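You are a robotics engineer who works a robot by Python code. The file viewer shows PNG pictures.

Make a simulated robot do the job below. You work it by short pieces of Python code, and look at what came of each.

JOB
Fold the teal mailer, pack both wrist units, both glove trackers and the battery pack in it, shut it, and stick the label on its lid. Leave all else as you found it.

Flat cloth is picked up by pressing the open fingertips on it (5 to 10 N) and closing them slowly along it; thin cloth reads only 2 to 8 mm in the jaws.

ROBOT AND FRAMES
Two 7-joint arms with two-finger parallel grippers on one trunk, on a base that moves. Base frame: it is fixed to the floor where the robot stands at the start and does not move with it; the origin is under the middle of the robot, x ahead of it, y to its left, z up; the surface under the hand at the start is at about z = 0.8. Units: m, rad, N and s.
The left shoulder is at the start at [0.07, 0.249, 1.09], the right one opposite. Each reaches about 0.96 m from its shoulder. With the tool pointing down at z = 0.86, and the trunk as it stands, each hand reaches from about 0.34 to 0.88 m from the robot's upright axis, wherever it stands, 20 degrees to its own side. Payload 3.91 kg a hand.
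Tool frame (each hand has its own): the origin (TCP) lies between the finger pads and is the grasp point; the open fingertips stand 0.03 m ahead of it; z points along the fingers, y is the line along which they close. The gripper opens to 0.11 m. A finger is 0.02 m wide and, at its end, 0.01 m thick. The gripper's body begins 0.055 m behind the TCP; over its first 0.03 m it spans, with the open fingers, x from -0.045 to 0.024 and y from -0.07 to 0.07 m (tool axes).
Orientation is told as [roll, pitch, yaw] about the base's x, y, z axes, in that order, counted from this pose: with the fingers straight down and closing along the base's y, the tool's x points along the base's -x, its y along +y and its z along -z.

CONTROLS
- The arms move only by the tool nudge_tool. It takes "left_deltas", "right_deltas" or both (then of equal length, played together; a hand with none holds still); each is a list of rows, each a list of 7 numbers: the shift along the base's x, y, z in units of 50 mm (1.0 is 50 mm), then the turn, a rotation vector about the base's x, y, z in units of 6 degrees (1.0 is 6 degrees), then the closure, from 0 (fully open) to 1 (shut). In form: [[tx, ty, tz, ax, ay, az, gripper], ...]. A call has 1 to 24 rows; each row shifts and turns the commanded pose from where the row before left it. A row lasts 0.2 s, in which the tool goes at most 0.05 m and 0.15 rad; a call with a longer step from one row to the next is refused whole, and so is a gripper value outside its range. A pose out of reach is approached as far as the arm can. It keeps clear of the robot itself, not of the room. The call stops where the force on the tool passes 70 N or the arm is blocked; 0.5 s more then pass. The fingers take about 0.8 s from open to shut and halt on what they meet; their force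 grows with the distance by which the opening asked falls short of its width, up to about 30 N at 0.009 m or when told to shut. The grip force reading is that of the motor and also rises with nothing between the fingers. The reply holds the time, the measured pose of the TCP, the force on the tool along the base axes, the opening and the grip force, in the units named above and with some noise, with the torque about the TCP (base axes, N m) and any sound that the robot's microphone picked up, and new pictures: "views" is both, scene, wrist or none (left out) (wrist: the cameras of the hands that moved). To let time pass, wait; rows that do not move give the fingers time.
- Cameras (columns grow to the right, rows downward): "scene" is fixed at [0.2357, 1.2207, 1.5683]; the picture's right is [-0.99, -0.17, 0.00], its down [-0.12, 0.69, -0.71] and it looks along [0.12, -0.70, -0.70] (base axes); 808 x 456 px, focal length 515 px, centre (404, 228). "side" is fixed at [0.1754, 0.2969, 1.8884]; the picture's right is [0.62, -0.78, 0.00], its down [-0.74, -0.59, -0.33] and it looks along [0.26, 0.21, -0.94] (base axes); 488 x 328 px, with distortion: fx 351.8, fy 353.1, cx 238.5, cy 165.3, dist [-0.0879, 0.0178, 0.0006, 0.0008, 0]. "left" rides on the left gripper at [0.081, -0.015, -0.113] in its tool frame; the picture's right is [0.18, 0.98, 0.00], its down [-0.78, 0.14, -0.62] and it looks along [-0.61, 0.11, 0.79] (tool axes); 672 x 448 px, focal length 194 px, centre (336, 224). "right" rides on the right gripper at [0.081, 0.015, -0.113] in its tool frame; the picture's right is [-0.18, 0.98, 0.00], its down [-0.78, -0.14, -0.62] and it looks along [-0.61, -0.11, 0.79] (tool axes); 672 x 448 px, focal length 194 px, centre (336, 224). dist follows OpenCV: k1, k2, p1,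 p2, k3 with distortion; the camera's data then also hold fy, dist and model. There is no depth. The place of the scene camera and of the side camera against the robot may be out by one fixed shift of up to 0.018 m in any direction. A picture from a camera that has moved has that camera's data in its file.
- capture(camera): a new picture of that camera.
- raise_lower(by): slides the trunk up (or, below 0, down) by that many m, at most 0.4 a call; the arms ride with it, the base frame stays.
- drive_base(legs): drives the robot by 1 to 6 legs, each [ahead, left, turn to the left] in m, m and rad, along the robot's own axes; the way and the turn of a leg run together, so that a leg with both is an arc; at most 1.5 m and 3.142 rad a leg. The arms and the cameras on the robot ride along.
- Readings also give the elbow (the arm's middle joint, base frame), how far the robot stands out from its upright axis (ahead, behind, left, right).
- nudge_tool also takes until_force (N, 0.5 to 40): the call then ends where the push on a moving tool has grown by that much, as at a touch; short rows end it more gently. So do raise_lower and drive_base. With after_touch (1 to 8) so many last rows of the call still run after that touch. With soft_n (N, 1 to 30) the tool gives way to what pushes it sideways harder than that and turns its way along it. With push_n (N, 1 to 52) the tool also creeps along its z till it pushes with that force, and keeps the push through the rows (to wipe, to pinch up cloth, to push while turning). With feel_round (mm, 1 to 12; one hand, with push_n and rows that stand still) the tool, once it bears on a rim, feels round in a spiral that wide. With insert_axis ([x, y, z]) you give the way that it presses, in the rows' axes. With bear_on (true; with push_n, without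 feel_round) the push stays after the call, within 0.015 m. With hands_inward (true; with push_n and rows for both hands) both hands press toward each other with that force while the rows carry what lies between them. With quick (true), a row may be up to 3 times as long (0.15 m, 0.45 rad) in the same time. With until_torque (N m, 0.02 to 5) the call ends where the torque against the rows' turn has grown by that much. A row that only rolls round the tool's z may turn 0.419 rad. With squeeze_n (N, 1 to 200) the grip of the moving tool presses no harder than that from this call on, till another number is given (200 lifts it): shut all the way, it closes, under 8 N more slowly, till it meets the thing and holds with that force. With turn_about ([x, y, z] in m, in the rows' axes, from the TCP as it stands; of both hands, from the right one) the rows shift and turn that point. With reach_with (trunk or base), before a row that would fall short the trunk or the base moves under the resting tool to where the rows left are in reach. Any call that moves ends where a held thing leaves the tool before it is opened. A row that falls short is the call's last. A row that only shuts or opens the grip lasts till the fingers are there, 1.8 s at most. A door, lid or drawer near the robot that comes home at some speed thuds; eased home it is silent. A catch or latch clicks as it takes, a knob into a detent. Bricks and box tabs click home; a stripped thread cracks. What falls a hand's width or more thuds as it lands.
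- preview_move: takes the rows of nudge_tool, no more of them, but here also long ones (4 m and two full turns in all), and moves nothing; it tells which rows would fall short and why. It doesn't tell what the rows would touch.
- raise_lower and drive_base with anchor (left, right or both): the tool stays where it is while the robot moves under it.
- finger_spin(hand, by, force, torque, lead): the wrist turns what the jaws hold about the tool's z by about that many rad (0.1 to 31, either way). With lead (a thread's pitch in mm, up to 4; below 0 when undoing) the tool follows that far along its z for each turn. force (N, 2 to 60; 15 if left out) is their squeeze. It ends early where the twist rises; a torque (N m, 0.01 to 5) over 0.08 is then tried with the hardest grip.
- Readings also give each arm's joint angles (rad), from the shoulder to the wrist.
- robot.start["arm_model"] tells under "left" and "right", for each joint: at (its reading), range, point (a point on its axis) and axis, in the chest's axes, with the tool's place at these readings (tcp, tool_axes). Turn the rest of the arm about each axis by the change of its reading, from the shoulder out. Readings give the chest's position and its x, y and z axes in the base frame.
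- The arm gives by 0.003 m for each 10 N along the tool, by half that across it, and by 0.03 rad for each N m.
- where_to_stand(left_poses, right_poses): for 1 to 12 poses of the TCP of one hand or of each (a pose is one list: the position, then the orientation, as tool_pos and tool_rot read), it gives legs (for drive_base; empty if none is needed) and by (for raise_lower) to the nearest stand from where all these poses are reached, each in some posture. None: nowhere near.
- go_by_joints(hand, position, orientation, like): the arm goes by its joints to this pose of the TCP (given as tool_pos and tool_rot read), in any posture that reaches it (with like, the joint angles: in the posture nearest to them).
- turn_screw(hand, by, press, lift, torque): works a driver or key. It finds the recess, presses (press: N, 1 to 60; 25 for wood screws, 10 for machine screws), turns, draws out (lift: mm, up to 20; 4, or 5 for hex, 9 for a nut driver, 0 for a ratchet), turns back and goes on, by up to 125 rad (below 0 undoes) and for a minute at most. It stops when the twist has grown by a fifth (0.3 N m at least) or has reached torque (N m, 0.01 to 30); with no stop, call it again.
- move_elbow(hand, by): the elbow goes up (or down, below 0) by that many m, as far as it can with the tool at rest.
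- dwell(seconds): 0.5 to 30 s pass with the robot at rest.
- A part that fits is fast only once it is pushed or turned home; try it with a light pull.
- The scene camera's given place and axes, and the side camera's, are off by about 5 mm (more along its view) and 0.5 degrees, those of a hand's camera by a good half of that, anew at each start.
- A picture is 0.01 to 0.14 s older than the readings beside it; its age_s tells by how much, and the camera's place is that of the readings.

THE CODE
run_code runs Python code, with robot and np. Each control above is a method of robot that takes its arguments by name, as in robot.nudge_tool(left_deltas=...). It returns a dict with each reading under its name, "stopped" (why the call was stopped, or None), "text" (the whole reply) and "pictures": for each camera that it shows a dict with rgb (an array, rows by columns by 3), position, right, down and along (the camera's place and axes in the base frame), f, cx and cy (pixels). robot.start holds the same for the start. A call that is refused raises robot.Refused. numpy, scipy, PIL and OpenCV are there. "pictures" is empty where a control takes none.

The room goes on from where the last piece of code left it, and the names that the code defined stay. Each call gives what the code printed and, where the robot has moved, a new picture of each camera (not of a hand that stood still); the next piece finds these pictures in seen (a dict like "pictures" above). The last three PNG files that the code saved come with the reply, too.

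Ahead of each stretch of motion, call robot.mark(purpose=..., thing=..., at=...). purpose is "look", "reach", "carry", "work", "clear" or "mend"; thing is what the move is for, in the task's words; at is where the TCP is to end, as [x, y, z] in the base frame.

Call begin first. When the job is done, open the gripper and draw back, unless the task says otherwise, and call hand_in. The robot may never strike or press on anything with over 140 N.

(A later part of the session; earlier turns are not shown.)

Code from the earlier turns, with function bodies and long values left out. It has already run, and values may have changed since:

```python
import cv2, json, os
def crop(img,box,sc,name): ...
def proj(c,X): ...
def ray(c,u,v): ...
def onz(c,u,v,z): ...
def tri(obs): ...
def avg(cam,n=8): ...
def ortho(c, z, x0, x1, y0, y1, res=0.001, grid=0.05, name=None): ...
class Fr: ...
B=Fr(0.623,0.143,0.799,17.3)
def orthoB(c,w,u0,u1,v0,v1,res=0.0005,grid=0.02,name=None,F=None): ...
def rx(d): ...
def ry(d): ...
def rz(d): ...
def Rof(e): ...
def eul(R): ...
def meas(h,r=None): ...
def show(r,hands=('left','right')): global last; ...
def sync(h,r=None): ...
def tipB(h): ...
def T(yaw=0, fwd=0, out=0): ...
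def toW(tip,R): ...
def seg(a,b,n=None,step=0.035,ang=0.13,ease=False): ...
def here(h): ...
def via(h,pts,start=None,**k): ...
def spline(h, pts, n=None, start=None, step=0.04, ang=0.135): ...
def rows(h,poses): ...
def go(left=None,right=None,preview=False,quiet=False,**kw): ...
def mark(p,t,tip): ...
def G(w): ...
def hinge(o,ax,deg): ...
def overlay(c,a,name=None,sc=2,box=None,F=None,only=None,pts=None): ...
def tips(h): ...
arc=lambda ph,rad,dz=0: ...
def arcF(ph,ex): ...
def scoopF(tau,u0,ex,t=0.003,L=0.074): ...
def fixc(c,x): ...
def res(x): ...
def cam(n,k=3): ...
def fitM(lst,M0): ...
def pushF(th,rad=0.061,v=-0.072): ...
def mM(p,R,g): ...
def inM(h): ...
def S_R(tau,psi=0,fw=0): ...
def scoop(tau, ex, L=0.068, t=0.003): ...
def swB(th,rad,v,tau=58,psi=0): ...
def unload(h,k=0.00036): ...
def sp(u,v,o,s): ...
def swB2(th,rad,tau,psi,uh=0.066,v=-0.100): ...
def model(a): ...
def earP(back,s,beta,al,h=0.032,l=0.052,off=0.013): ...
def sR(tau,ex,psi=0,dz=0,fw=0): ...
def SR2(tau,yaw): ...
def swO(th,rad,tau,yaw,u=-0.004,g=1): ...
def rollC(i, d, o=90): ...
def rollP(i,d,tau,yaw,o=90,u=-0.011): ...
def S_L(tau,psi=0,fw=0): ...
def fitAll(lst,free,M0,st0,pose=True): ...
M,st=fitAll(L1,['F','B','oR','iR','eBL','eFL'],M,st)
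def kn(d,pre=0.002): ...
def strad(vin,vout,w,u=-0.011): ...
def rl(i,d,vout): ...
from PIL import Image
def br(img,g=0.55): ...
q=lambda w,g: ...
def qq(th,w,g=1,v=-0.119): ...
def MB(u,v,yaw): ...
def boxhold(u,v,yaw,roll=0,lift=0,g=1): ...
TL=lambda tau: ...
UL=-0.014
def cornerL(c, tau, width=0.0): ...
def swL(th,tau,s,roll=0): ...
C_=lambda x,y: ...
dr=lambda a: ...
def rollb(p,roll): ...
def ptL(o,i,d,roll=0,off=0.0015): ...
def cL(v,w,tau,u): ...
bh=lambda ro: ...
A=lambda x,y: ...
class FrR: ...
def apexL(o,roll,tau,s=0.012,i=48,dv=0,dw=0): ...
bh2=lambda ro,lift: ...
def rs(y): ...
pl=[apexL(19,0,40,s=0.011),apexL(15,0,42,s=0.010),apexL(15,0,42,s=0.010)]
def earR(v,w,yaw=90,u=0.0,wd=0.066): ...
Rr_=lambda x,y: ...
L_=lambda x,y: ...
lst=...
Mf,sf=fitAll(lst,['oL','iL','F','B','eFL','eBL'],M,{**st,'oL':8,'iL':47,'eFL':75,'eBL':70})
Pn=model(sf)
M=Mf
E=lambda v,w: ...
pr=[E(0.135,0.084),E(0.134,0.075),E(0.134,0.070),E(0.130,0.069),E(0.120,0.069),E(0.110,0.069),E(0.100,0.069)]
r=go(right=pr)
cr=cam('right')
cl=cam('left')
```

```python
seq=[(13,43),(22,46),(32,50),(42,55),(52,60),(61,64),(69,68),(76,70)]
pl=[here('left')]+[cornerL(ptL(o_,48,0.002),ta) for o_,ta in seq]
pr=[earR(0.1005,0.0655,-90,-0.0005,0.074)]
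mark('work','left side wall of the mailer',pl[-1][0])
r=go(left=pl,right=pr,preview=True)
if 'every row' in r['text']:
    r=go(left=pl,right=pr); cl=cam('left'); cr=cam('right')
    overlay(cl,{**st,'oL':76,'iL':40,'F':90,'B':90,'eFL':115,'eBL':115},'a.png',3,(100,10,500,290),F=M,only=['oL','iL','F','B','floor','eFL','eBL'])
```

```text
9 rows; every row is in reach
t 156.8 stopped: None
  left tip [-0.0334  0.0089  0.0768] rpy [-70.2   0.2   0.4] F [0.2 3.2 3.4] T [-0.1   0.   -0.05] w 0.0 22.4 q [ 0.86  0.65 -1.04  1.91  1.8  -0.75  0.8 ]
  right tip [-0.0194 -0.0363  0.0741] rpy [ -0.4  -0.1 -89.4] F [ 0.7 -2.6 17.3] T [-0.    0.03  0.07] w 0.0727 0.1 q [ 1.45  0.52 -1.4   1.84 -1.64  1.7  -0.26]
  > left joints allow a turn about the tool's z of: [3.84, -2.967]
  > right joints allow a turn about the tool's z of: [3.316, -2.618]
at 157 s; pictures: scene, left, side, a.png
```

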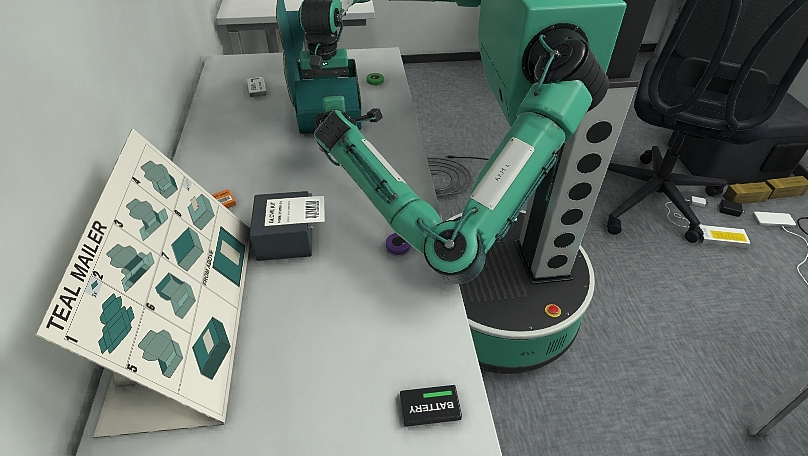

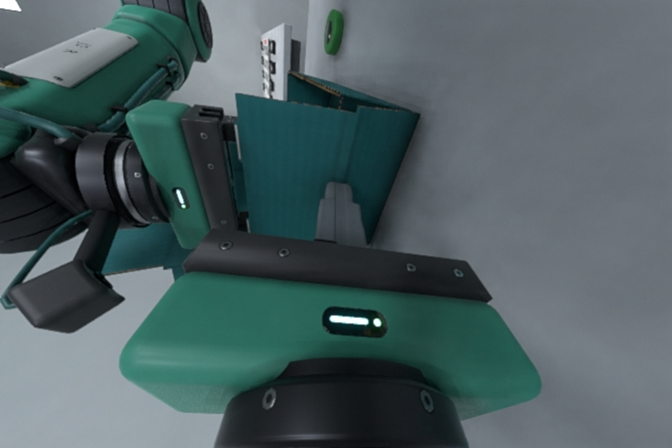

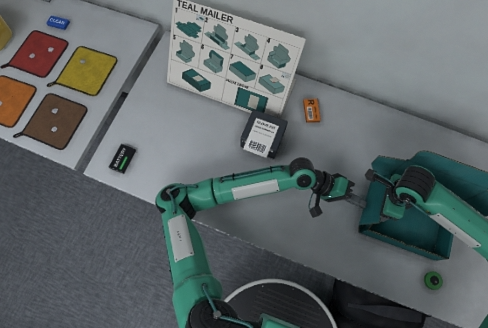

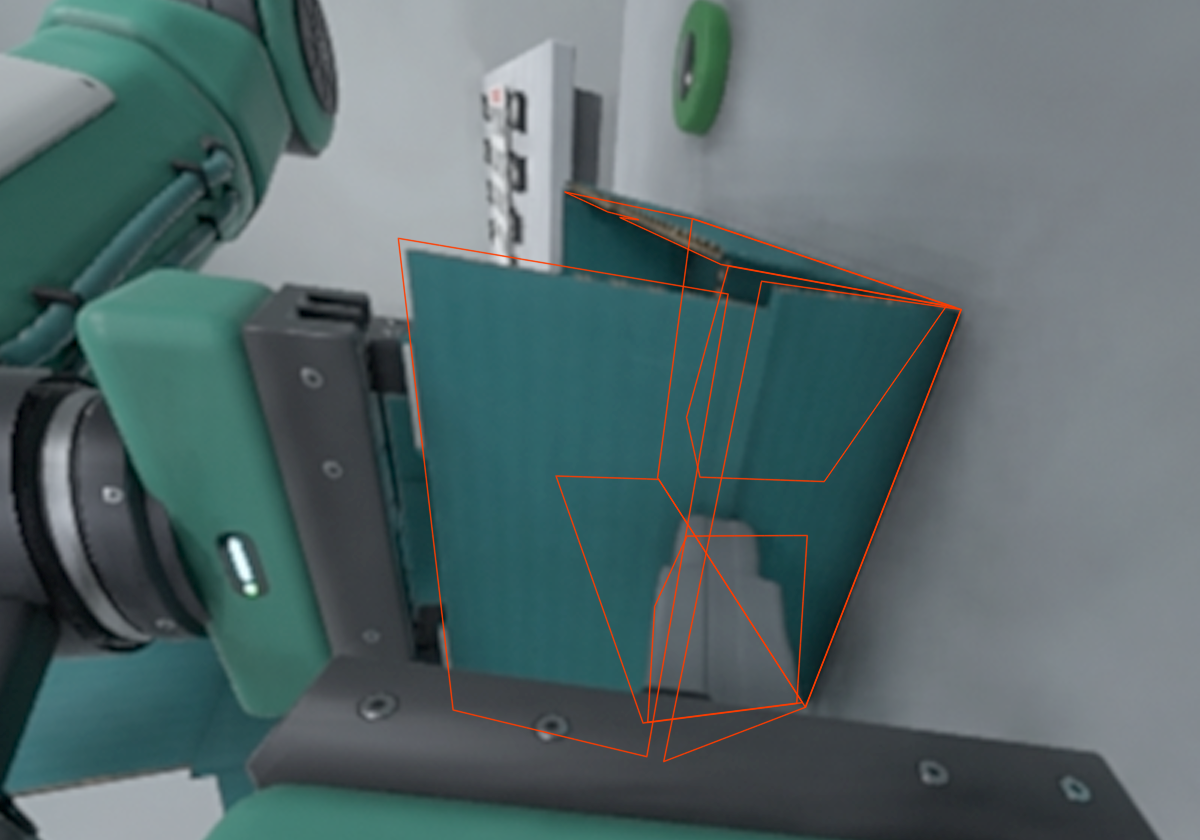

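```python
pl=[cornerL(ptL(o_,46,d_,off=of),ta) for o_,d_,of,ta in [(68,0.004,.0015,64),(58,0.012,.0015,57),(48,0.025,.0015,50),(40,0.04,.003,43),(37,0.052,.005,36),(37,0.054,.005,30)]]
h0=here('right'); pr=[h0]*3+[earR(0.1005,0.072,-90,-0.0005,0.074)]
pr+=spline('right',[earR(0.096,0.092,-88,-0.003,0.07),earR(0.0,0.108,-48,-0.018,0.03),earR(-0.10,0.100,-8,-0.014,0.0),earR(-0.1165,0.086,0,-0.012,0.0)],start=pr[-1])
pr+=[earR(-0.1165,w_,0,-0.012,0.0) for w_ in (0.080,0.075,0.070,0.070)]
mark('work','right wall of the mailer',pr[-1][0])
r=go(left=pl,right=pr,preview=True)
if 'every row' in r['text']:
    r=go(left=pl,right=pr); cl=cam('left'); cr=cam('right'); print(inM('right')[0])
    overlay(cl,{**st,'oL':39,'iL':46,'F':86,'B':86,'eFL':81,'eBL':81},'a.png',3,(100,10,500,290),F=M,only=['oL','iL','F','B','floor','eFL','eBL'])
    crop(br(cr['rgb']),(260,60,420,260),6,'b.png')
```

```text
21 rows; every row is in reach
t 161.2 stopped: None
  left tip [-0.0327  0.0706  0.1012] rpy [-29.7   0.3   0.7] F [-0.9  0.2  0.3] T [-0.01  0.    0.  ] w 0.0 22.7 q [ 1.31  0.64 -1.25  1.95  1.59 -1.3   1.27]
  right tip [-0.0281 -0.2537  0.078 ] rpy [-0.5 -0.3  0.6] F [ 0.7 -1.2 17.9] T [-0.04  0.16  0.  ] w 0.0 23.7 q [ 1.4   1.02 -1.34  1.97 -1.63  1.68 -2.21]
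  > left joints allow a turn about the tool's z of: [4.189, -1.745]
  > right joints allow a turn about the tool's z of: [5.236, -0.698]
  > heard: click, click
[-0.0128 -0.1169  0.0775]
at 161 s; pictures: scene, right, left, side, a.png, b.png
```

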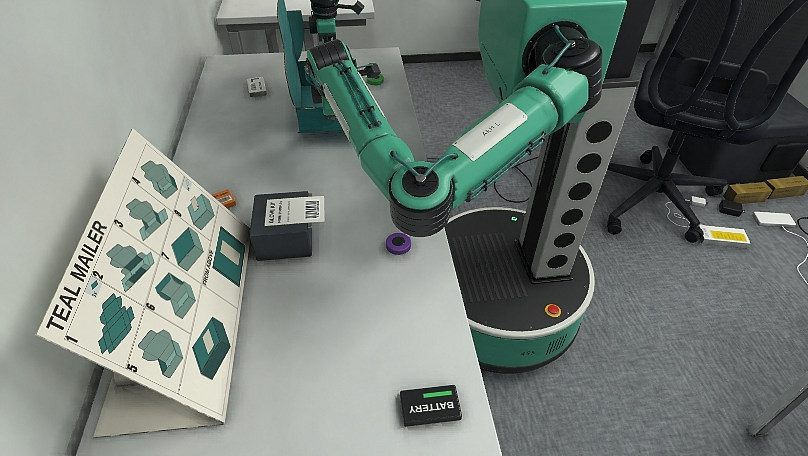

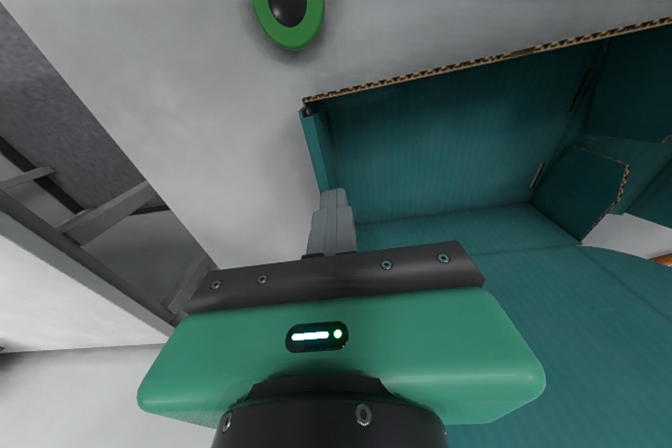

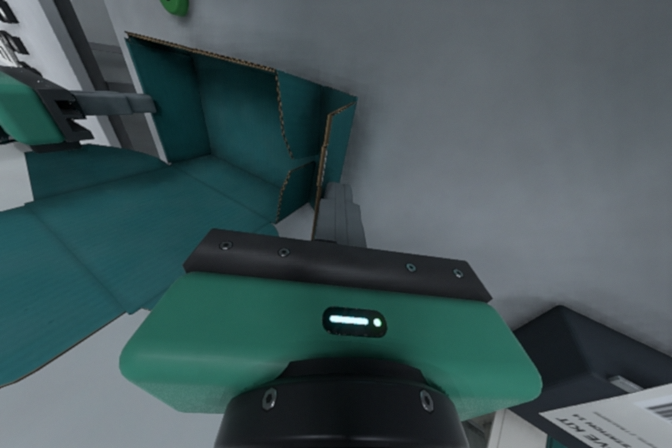

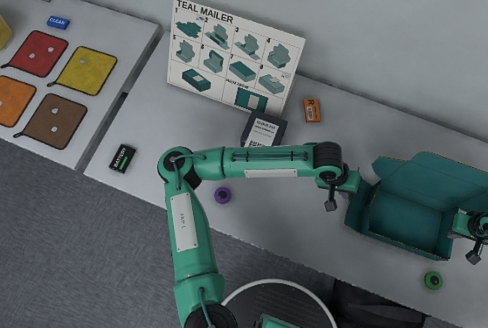

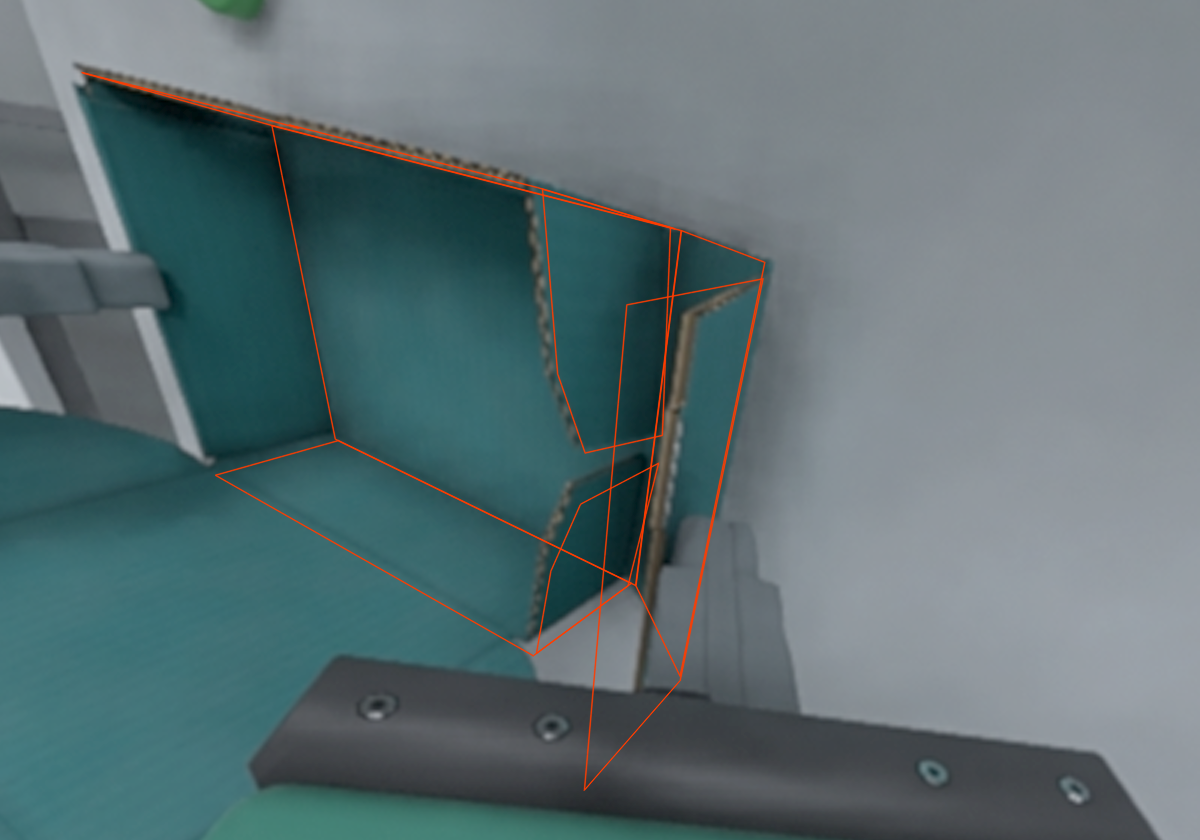

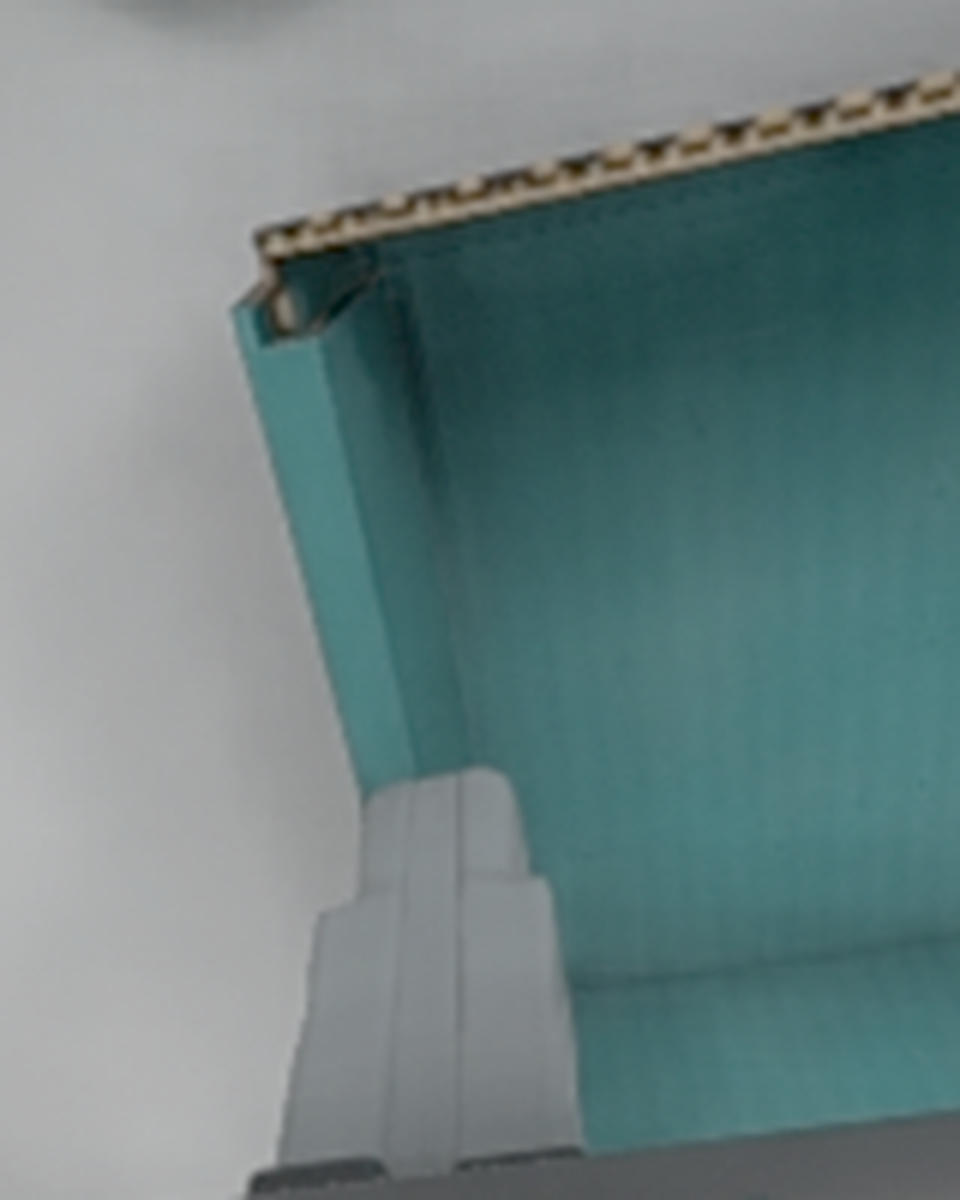

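```python
A=lambda x,y:(100+x/3,10+y/3); Q=lambda x,y:(260+x/6,60+y/6)
lst=[(cl,('oL',1),*A(770,260)),(cl,('iL',1),*A(688,315)),(cl,('F',5),*A(532,185)),(cl,('F',1),*A(77,67)),(cl,('floor',1),*A(678,230)),(cl,('eFL',2),*A(578,447)),(cl,('eBL',2),*A(568,485)),(cl,('B',2),*A(526,641)),(cl,('floor',2),*A(630,580)),
(cr,('F',1),*Q(266,240)),(cr,('oR',1),*Q(243,312)),(cr,('B',2),581,244),(cr,('floor',2),530,203)]
Mf,sf=fitAll(lst,['oL','iL','F','B','eFL','eBL'],M,{**st,'oL':39,'iL':35,'eFL':82,'eBL':82})
print(Mf.b(M.w(inM('left')[0])),Mf.b(M.w(inM('right')[0])))
```

```text
M [-0.0174 -0.1404] 0.54 {'oL': 35, 'iL': 42, 'F': 86, 'B': 89, 'eFL': 81, 'eBL': 85} [-0.   0.4 -0.1  0.3 -1.3 -0.7 -0.3  0.2 -1.4 -1.  -0.1  0.5  0.2 -0.3  0.2  1.4  0.   0.7 -0.5  0.4  0.9 -1.1  2.3  0.9 -0.7 -0.2]
[-0.0133  0.2112  0.1007] [-0.0117 -0.1132  0.0775]
at 161 s; pictures: none, as the robot has not moved
```

```python
M=Mf; st.update(sf)
seq=[(38,43,.056,29,0),(49,50,.058,25,0),(60,58,.059,20,.008),(70,67,.06,15,.026),(79,76,.06,10,.046),(87,84,.06,5,.066),(90,93,.06,0,.082)]
pl=[cornerL(ptL(o_,i_,d_),ta,W_) for o_,i_,d_,ta,W_ in seq]
mark('work','left inner wall of the mailer',pl[-1][0])
r=go(left=pl,preview=True)
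if 'every row' in r['text']:
    r=go(left=pl); show(r,('right',)); cl=cam('left'); cr=cam('right')
    overlay(cl,{**st,'oL':90,'iL':93,'eFL':90,'eBL':90},'a.png',3,(100,10,500,290),F=M,only=['oL','iL','F','B','floor','eFL','eBL'])
    overlay(cr,{**st,'oL':90,'iL':93,'eFL':90,'eBL':90},'b.png',4,(420,0,672,290),F=M,only=['oL','iL','F','B','floor','eFL','eBL'])
```

```text
7 rows; every row is in reach
t 163.2 stopped: None
  left tip [-0.0337 -0.0316  0.0808] rpy [0.2 0.2 0.7] F [-0.4 -0.5  1.9] T [-0.07 -0.03  0.01] w 0.0816 0.4 q [ 1.53  0.15 -1.5   1.63  1.54 -1.64  1.49]
  > left joints allow a turn about the tool's z of: [4.363, -1.571]
t 163.2 stopped: None
  right tip [-0.0281 -0.2538  0.0785] rpy [-0.4 -0.3  0.5] F [-1.1  0.4 18.5] T [-0.09  0.08 -0.03] w 0.0 23.2 q [ 1.42  1.03 -1.36  1.98 -1.62  1.68 -2.21]
  > left joints allow a turn about the tool's z of: [4.363, -1.571]
at 163 s; pictures: scene, left, side, a.png, b.png
```

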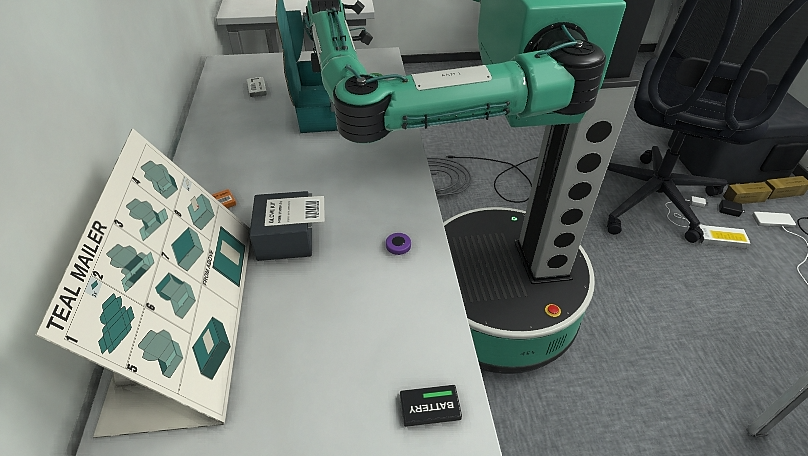

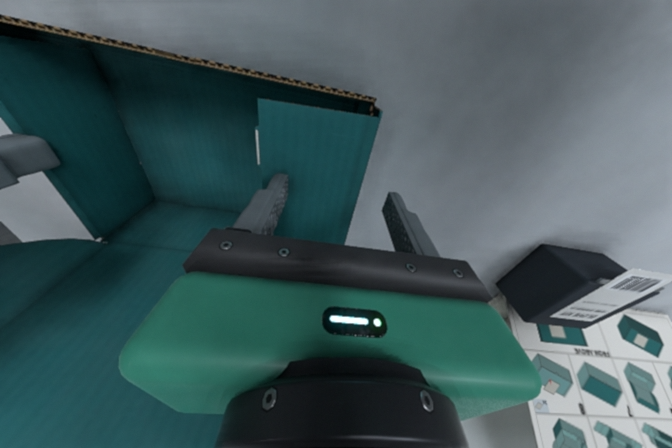

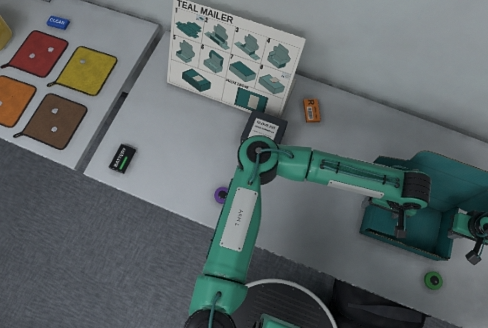

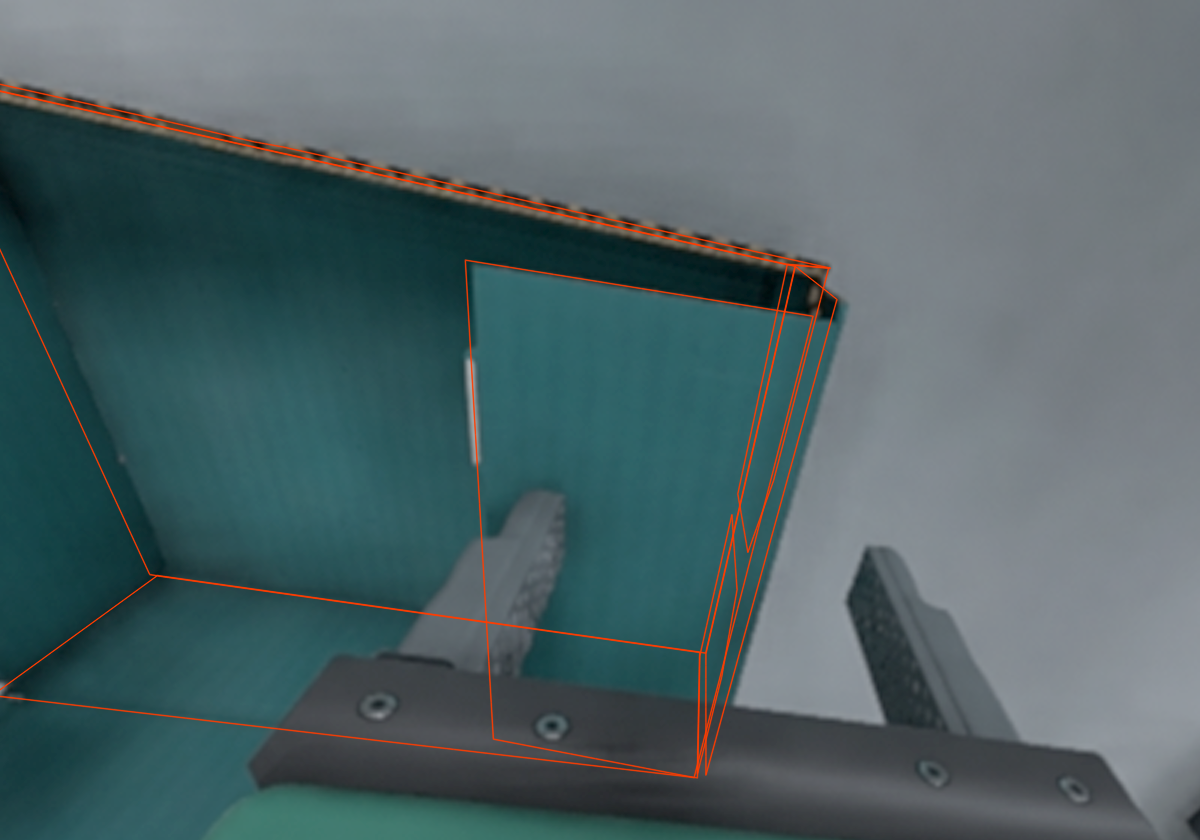

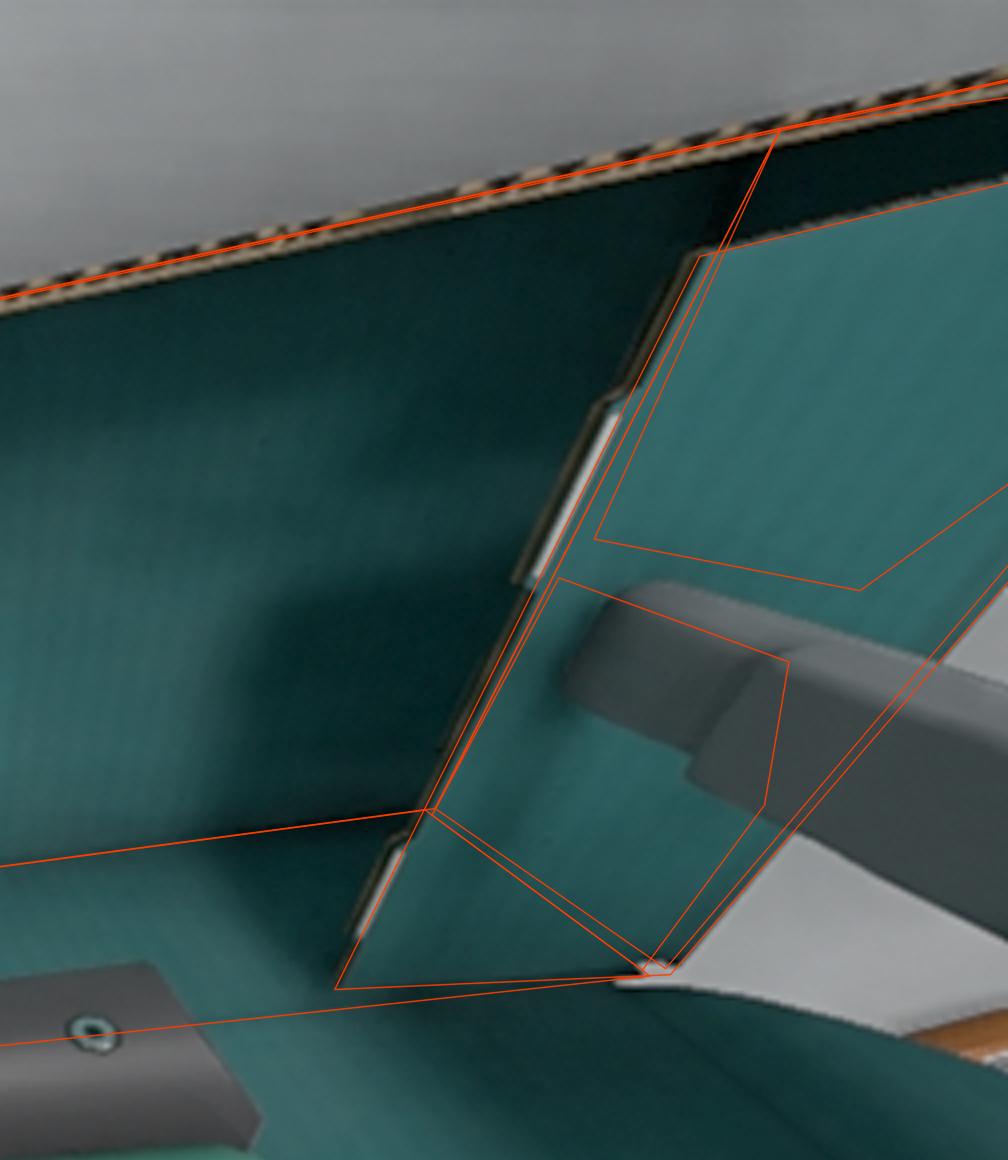

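```python
def stL(vin,vout,w): return mM((UL,(vin+vout)/2,w),T(),G(vout-vin))
pl=[]
for i_,d_,vo in [(106,.053,.142),(120,.056,.133),(133,.060,.128),(145,.064,.127),(155,.069,.127)]:
    c=ptL(90,i_,d_); pl.append(stL(c[0],vo,c[1])); print(c.round(4))
pl+=[stL(0.091,0.127,0.0065),stL(0.097,0.1255,0.0065),mM((UL,0.113,0.007),T(),G(0.02)),mM((UL,0.116,0.0075),T(),G(0.012)),mM((UL,0.118,0.0075),T(),G(0.005)),mM((UL,0.1195,0.0075),T(),1)]
pl+=[pl[-1]]*2
mark('work','left inner wall of the mailer',pl[-1][0])
r=go(left=pl,preview=True)
if 'every row' in r['text']:
    r=go(left=pl); show(r,('right',)); cl=cam('left'); cr=cam('right'); print(inM('left')[0])
    crop(br(cl['rgb']),(250,90,430,280),6,'a.png')
    crop(br(cr['rgb']),(420,0,672,290),4,'b.png')
```

```text
[0.067 0.067]
[0.0687 0.0528]
[0.0727 0.039 ]
[0.0794 0.0265]
[0.0866 0.0156]
13 rows; every row is in reach
t 165.9 stopped: None
  left tip [-0.0328 -0.0221  0.012 ] rpy [-0.1  0.   0.3] F [ 3.4 -4.7 11.1] T [0.12 0.04 0.06] w 0.0089 30.2 q [ 1.44  0.17 -1.56  1.64  1.44 -1.57  1.47]
  > left joints allow a turn about the tool's z of: [4.363, -1.571]
t 165.9 stopped: None
  right tip [-0.0282 -0.2538  0.078 ] rpy [-0.4 -0.3  0.5] F [-1.3  0.9 17. ] T [-0.11  0.05  0.  ] w 0.0 23.6 q [ 1.42  1.02 -1.36  1.98 -1.62  1.68 -2.21]
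  > left joints allow a turn about the tool's z of: [4.363, -1.571]
[-0.0143  0.1184  0.0115]
at 166 s; pictures: scene, left, side, a.png, b.png
```

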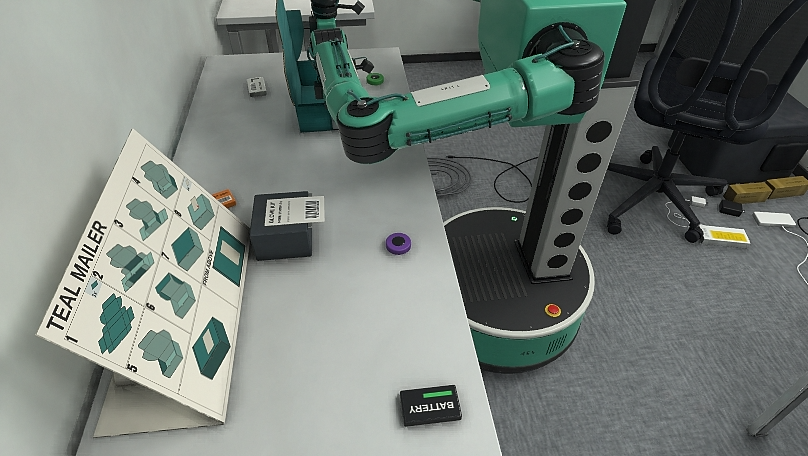

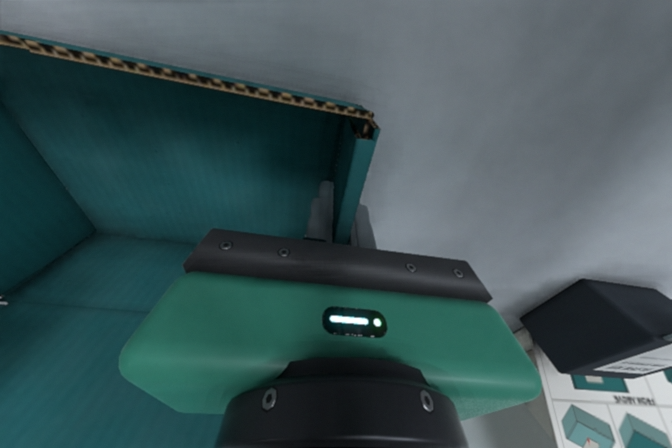

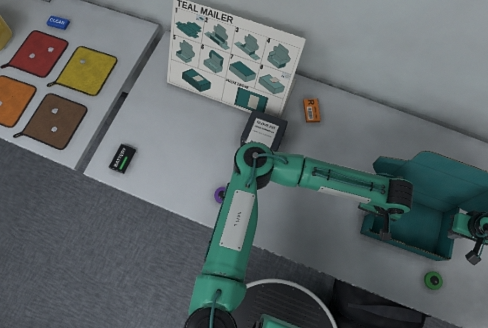

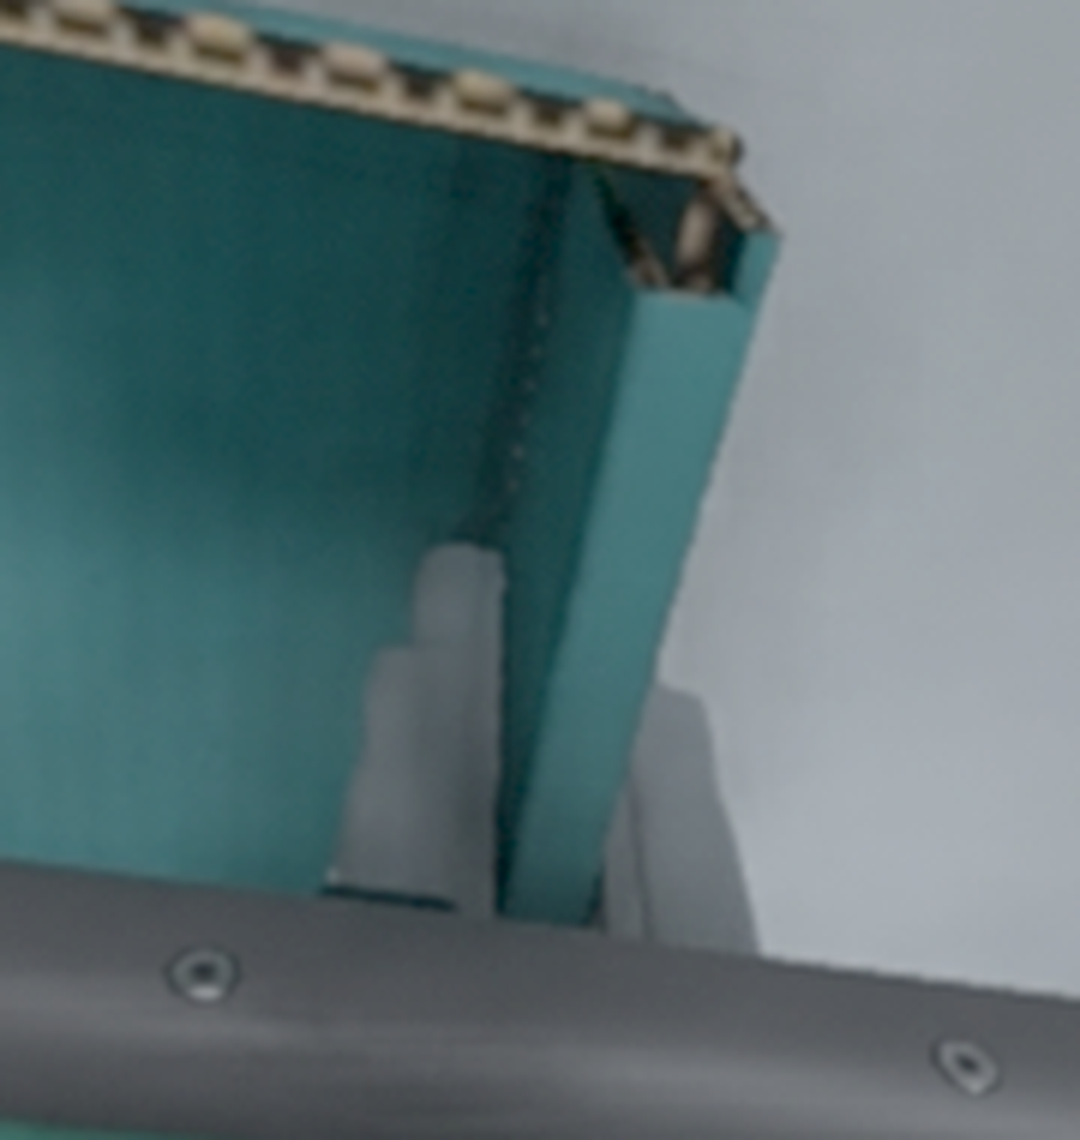

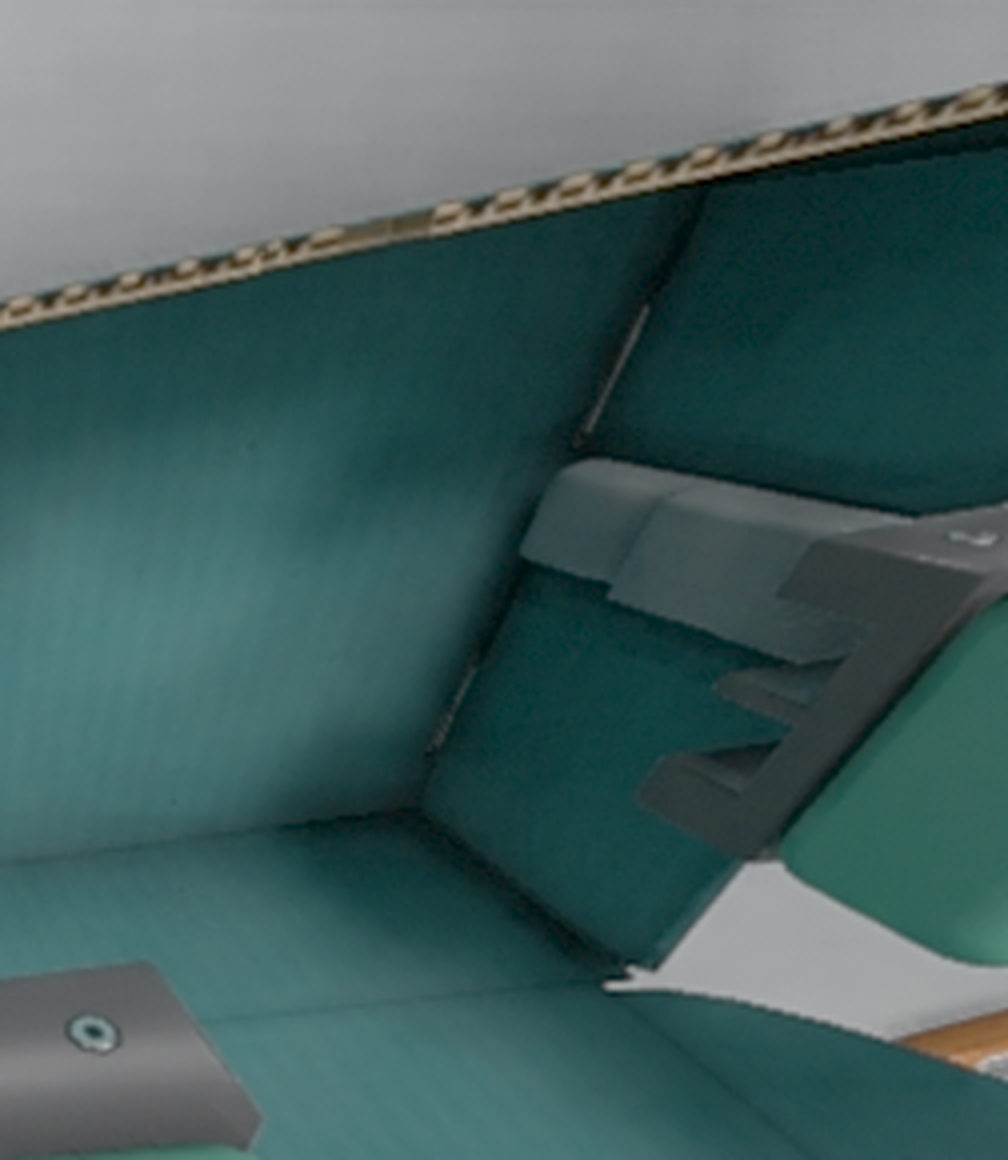

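```python
cs=cam('side',8); sc=cam('scene',8)
def oB(c,u,v,w,h=0.08,n=400):
    a=np.linspace(h,-h,n); U,V=np.meshgrid(u+a,v+a,indexing='ij')
    P=B.w(np.c_[U.ravel(),V.ravel(),np.full(U.size,w)]); q=proj(c,P).astype(np.float32)-0.5
    im=cv2.remap(c['rgb'],q[:,0].reshape(n,n),q[:,1].reshape(n,n),cv2.INTER_CUBIC); im=br(im,0.8).copy()
    for k in np.arange(-h,h+1e-6,0.02):
        x=int((h-k)/(2*h)*(n-1))
        for j in np.arange(-h,h+1e-6,0.02): cv2.circle(im,(x,int((h-j)/(2*h)*(n-1))),2 if (abs(k)+abs(j))>1e-6 else 4,(255,0,0),-1)
    return im
its={'white':(0.195,-0.26),'orange':(0.26,0.25),'batt':(-0.15,0.776),'purple':(-0.139,0.42)}
Image.fromarray(np.vstack([np.hstack([oB(c,*p,0.02) for p in its.values()]) for c in (cs,sc)])).save('a.png')
Image.fromarray(br(cs['rgb'],0.8)).resize((1464,984),Image.LANCZOS).save('b.png')
Image.fromarray(br(sc['rgb'],0.9)).resize((1616,912),Image.LANCZOS).save('c.png')
```

```text
at 166 s; pictures: a.png, b.png, c.png
```

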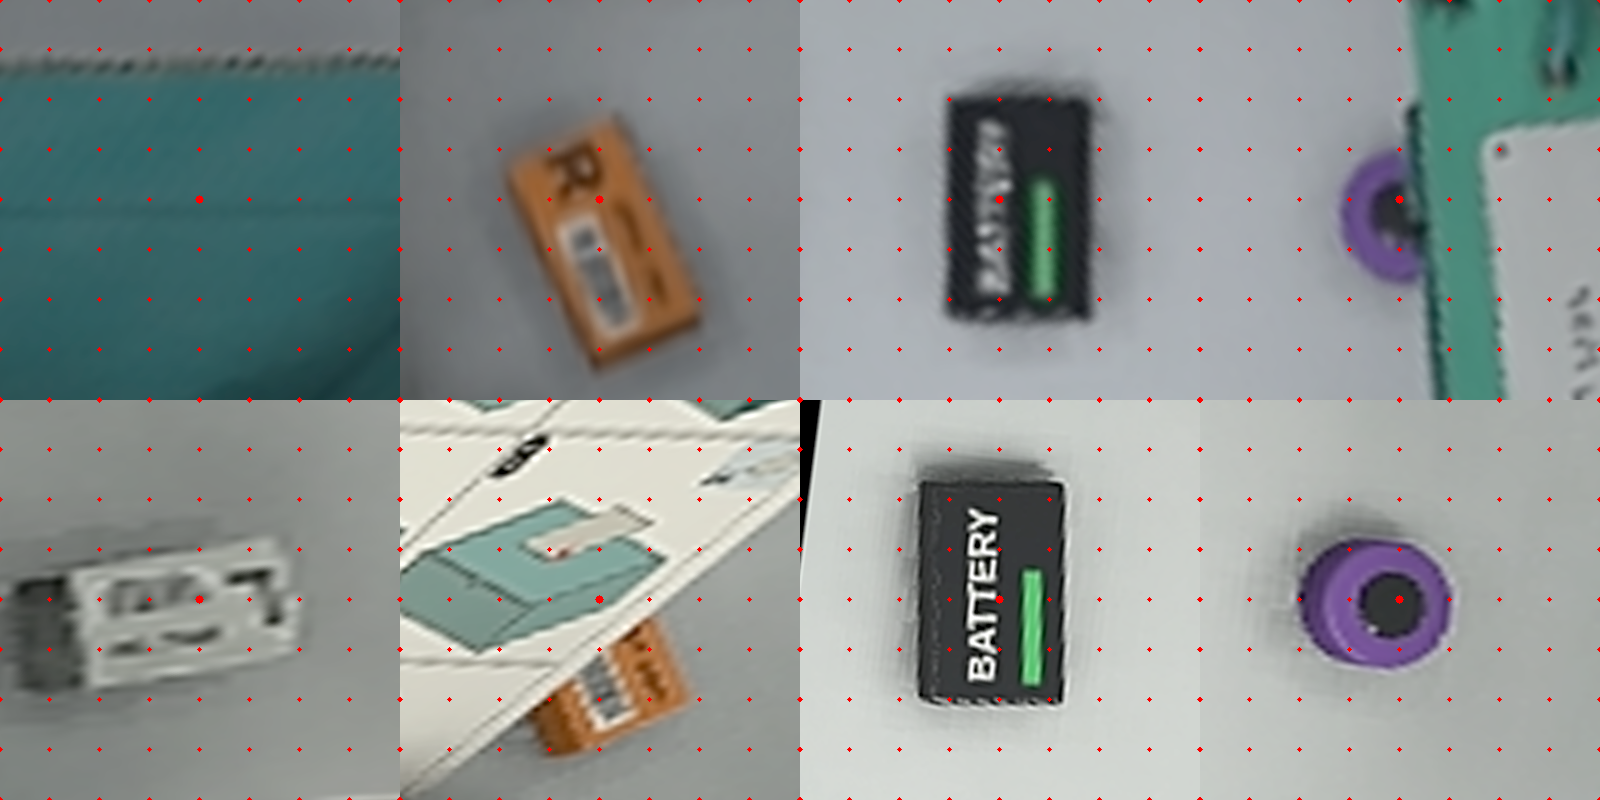

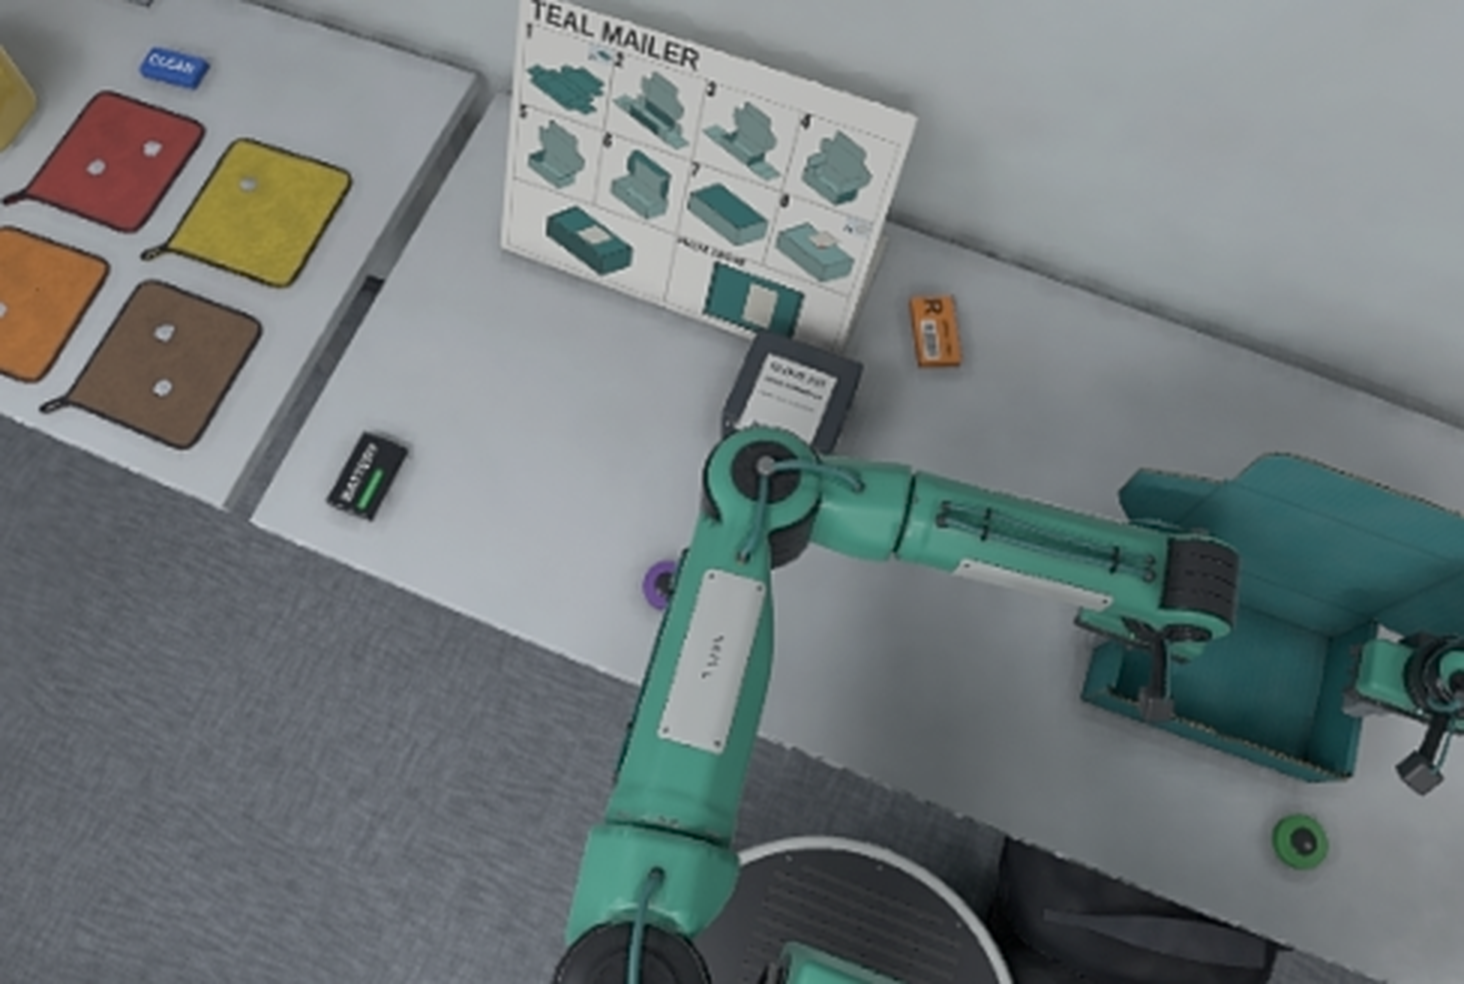

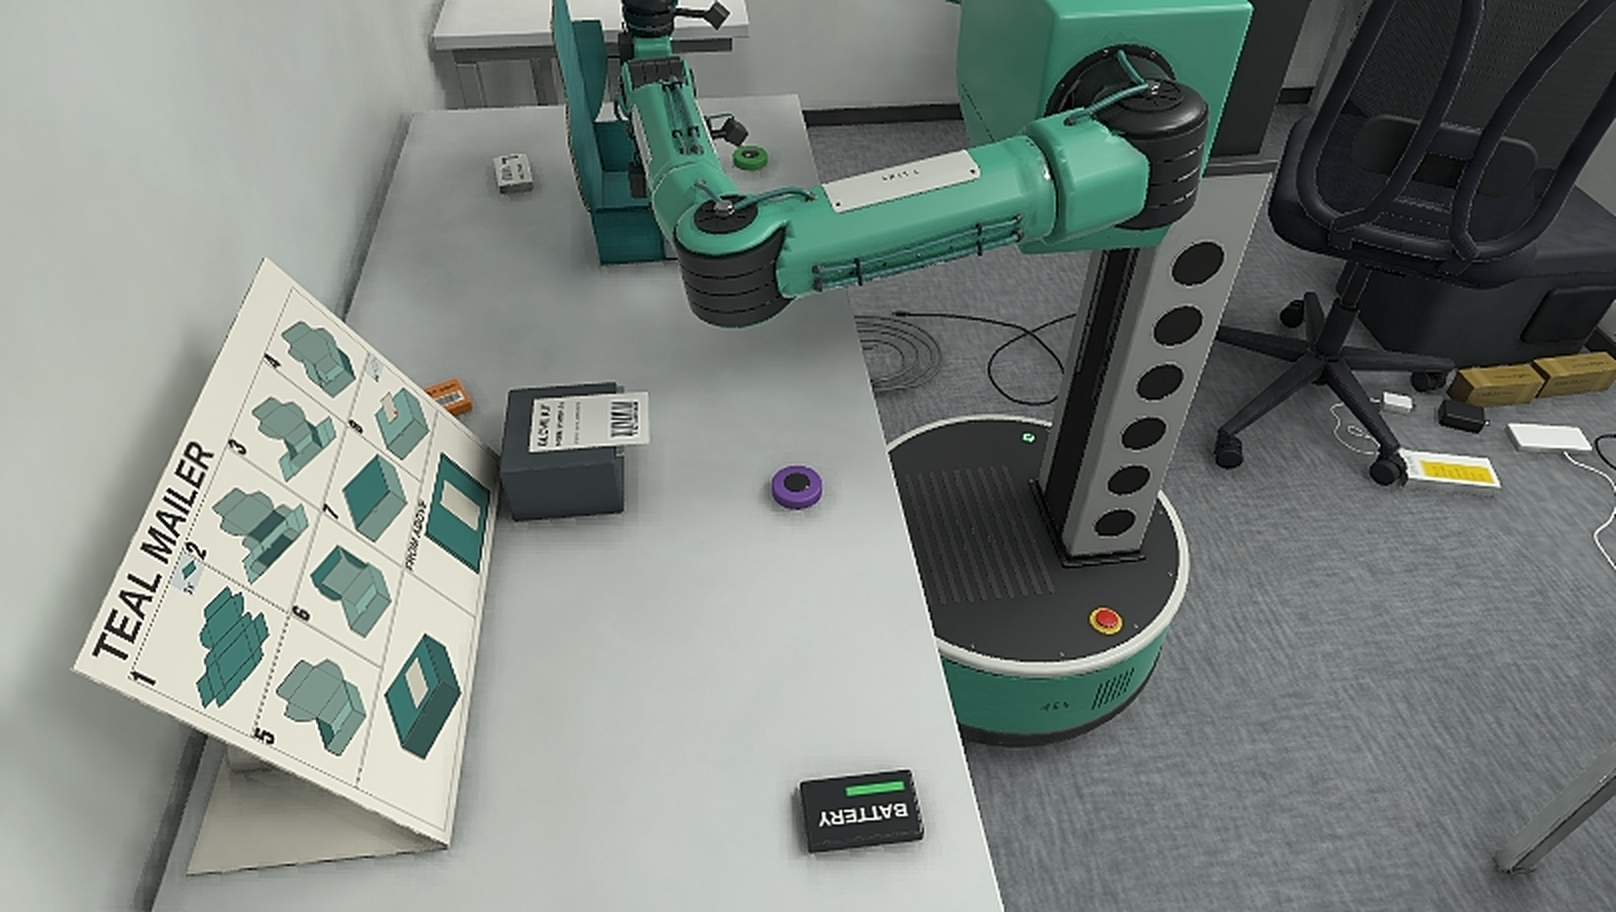

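```python
cr=cam('right')
Image.fromarray(np.vstack([np.hstack([oB(c,-0.152,-0.27,w_,0.06) for c in (cr,cs,sc)]) for w_ in (0.0005,0.015)])).save('a.png')
print(B.b(cr['position']),B.b(cs['position']),B.b(sc['position']))
```

```text
[-0.1125 -0.2374  0.2201] [-0.3868  0.2737  1.0856] [-0.0521  1.146   0.7757]
at 166 s; pictures: a.png
```

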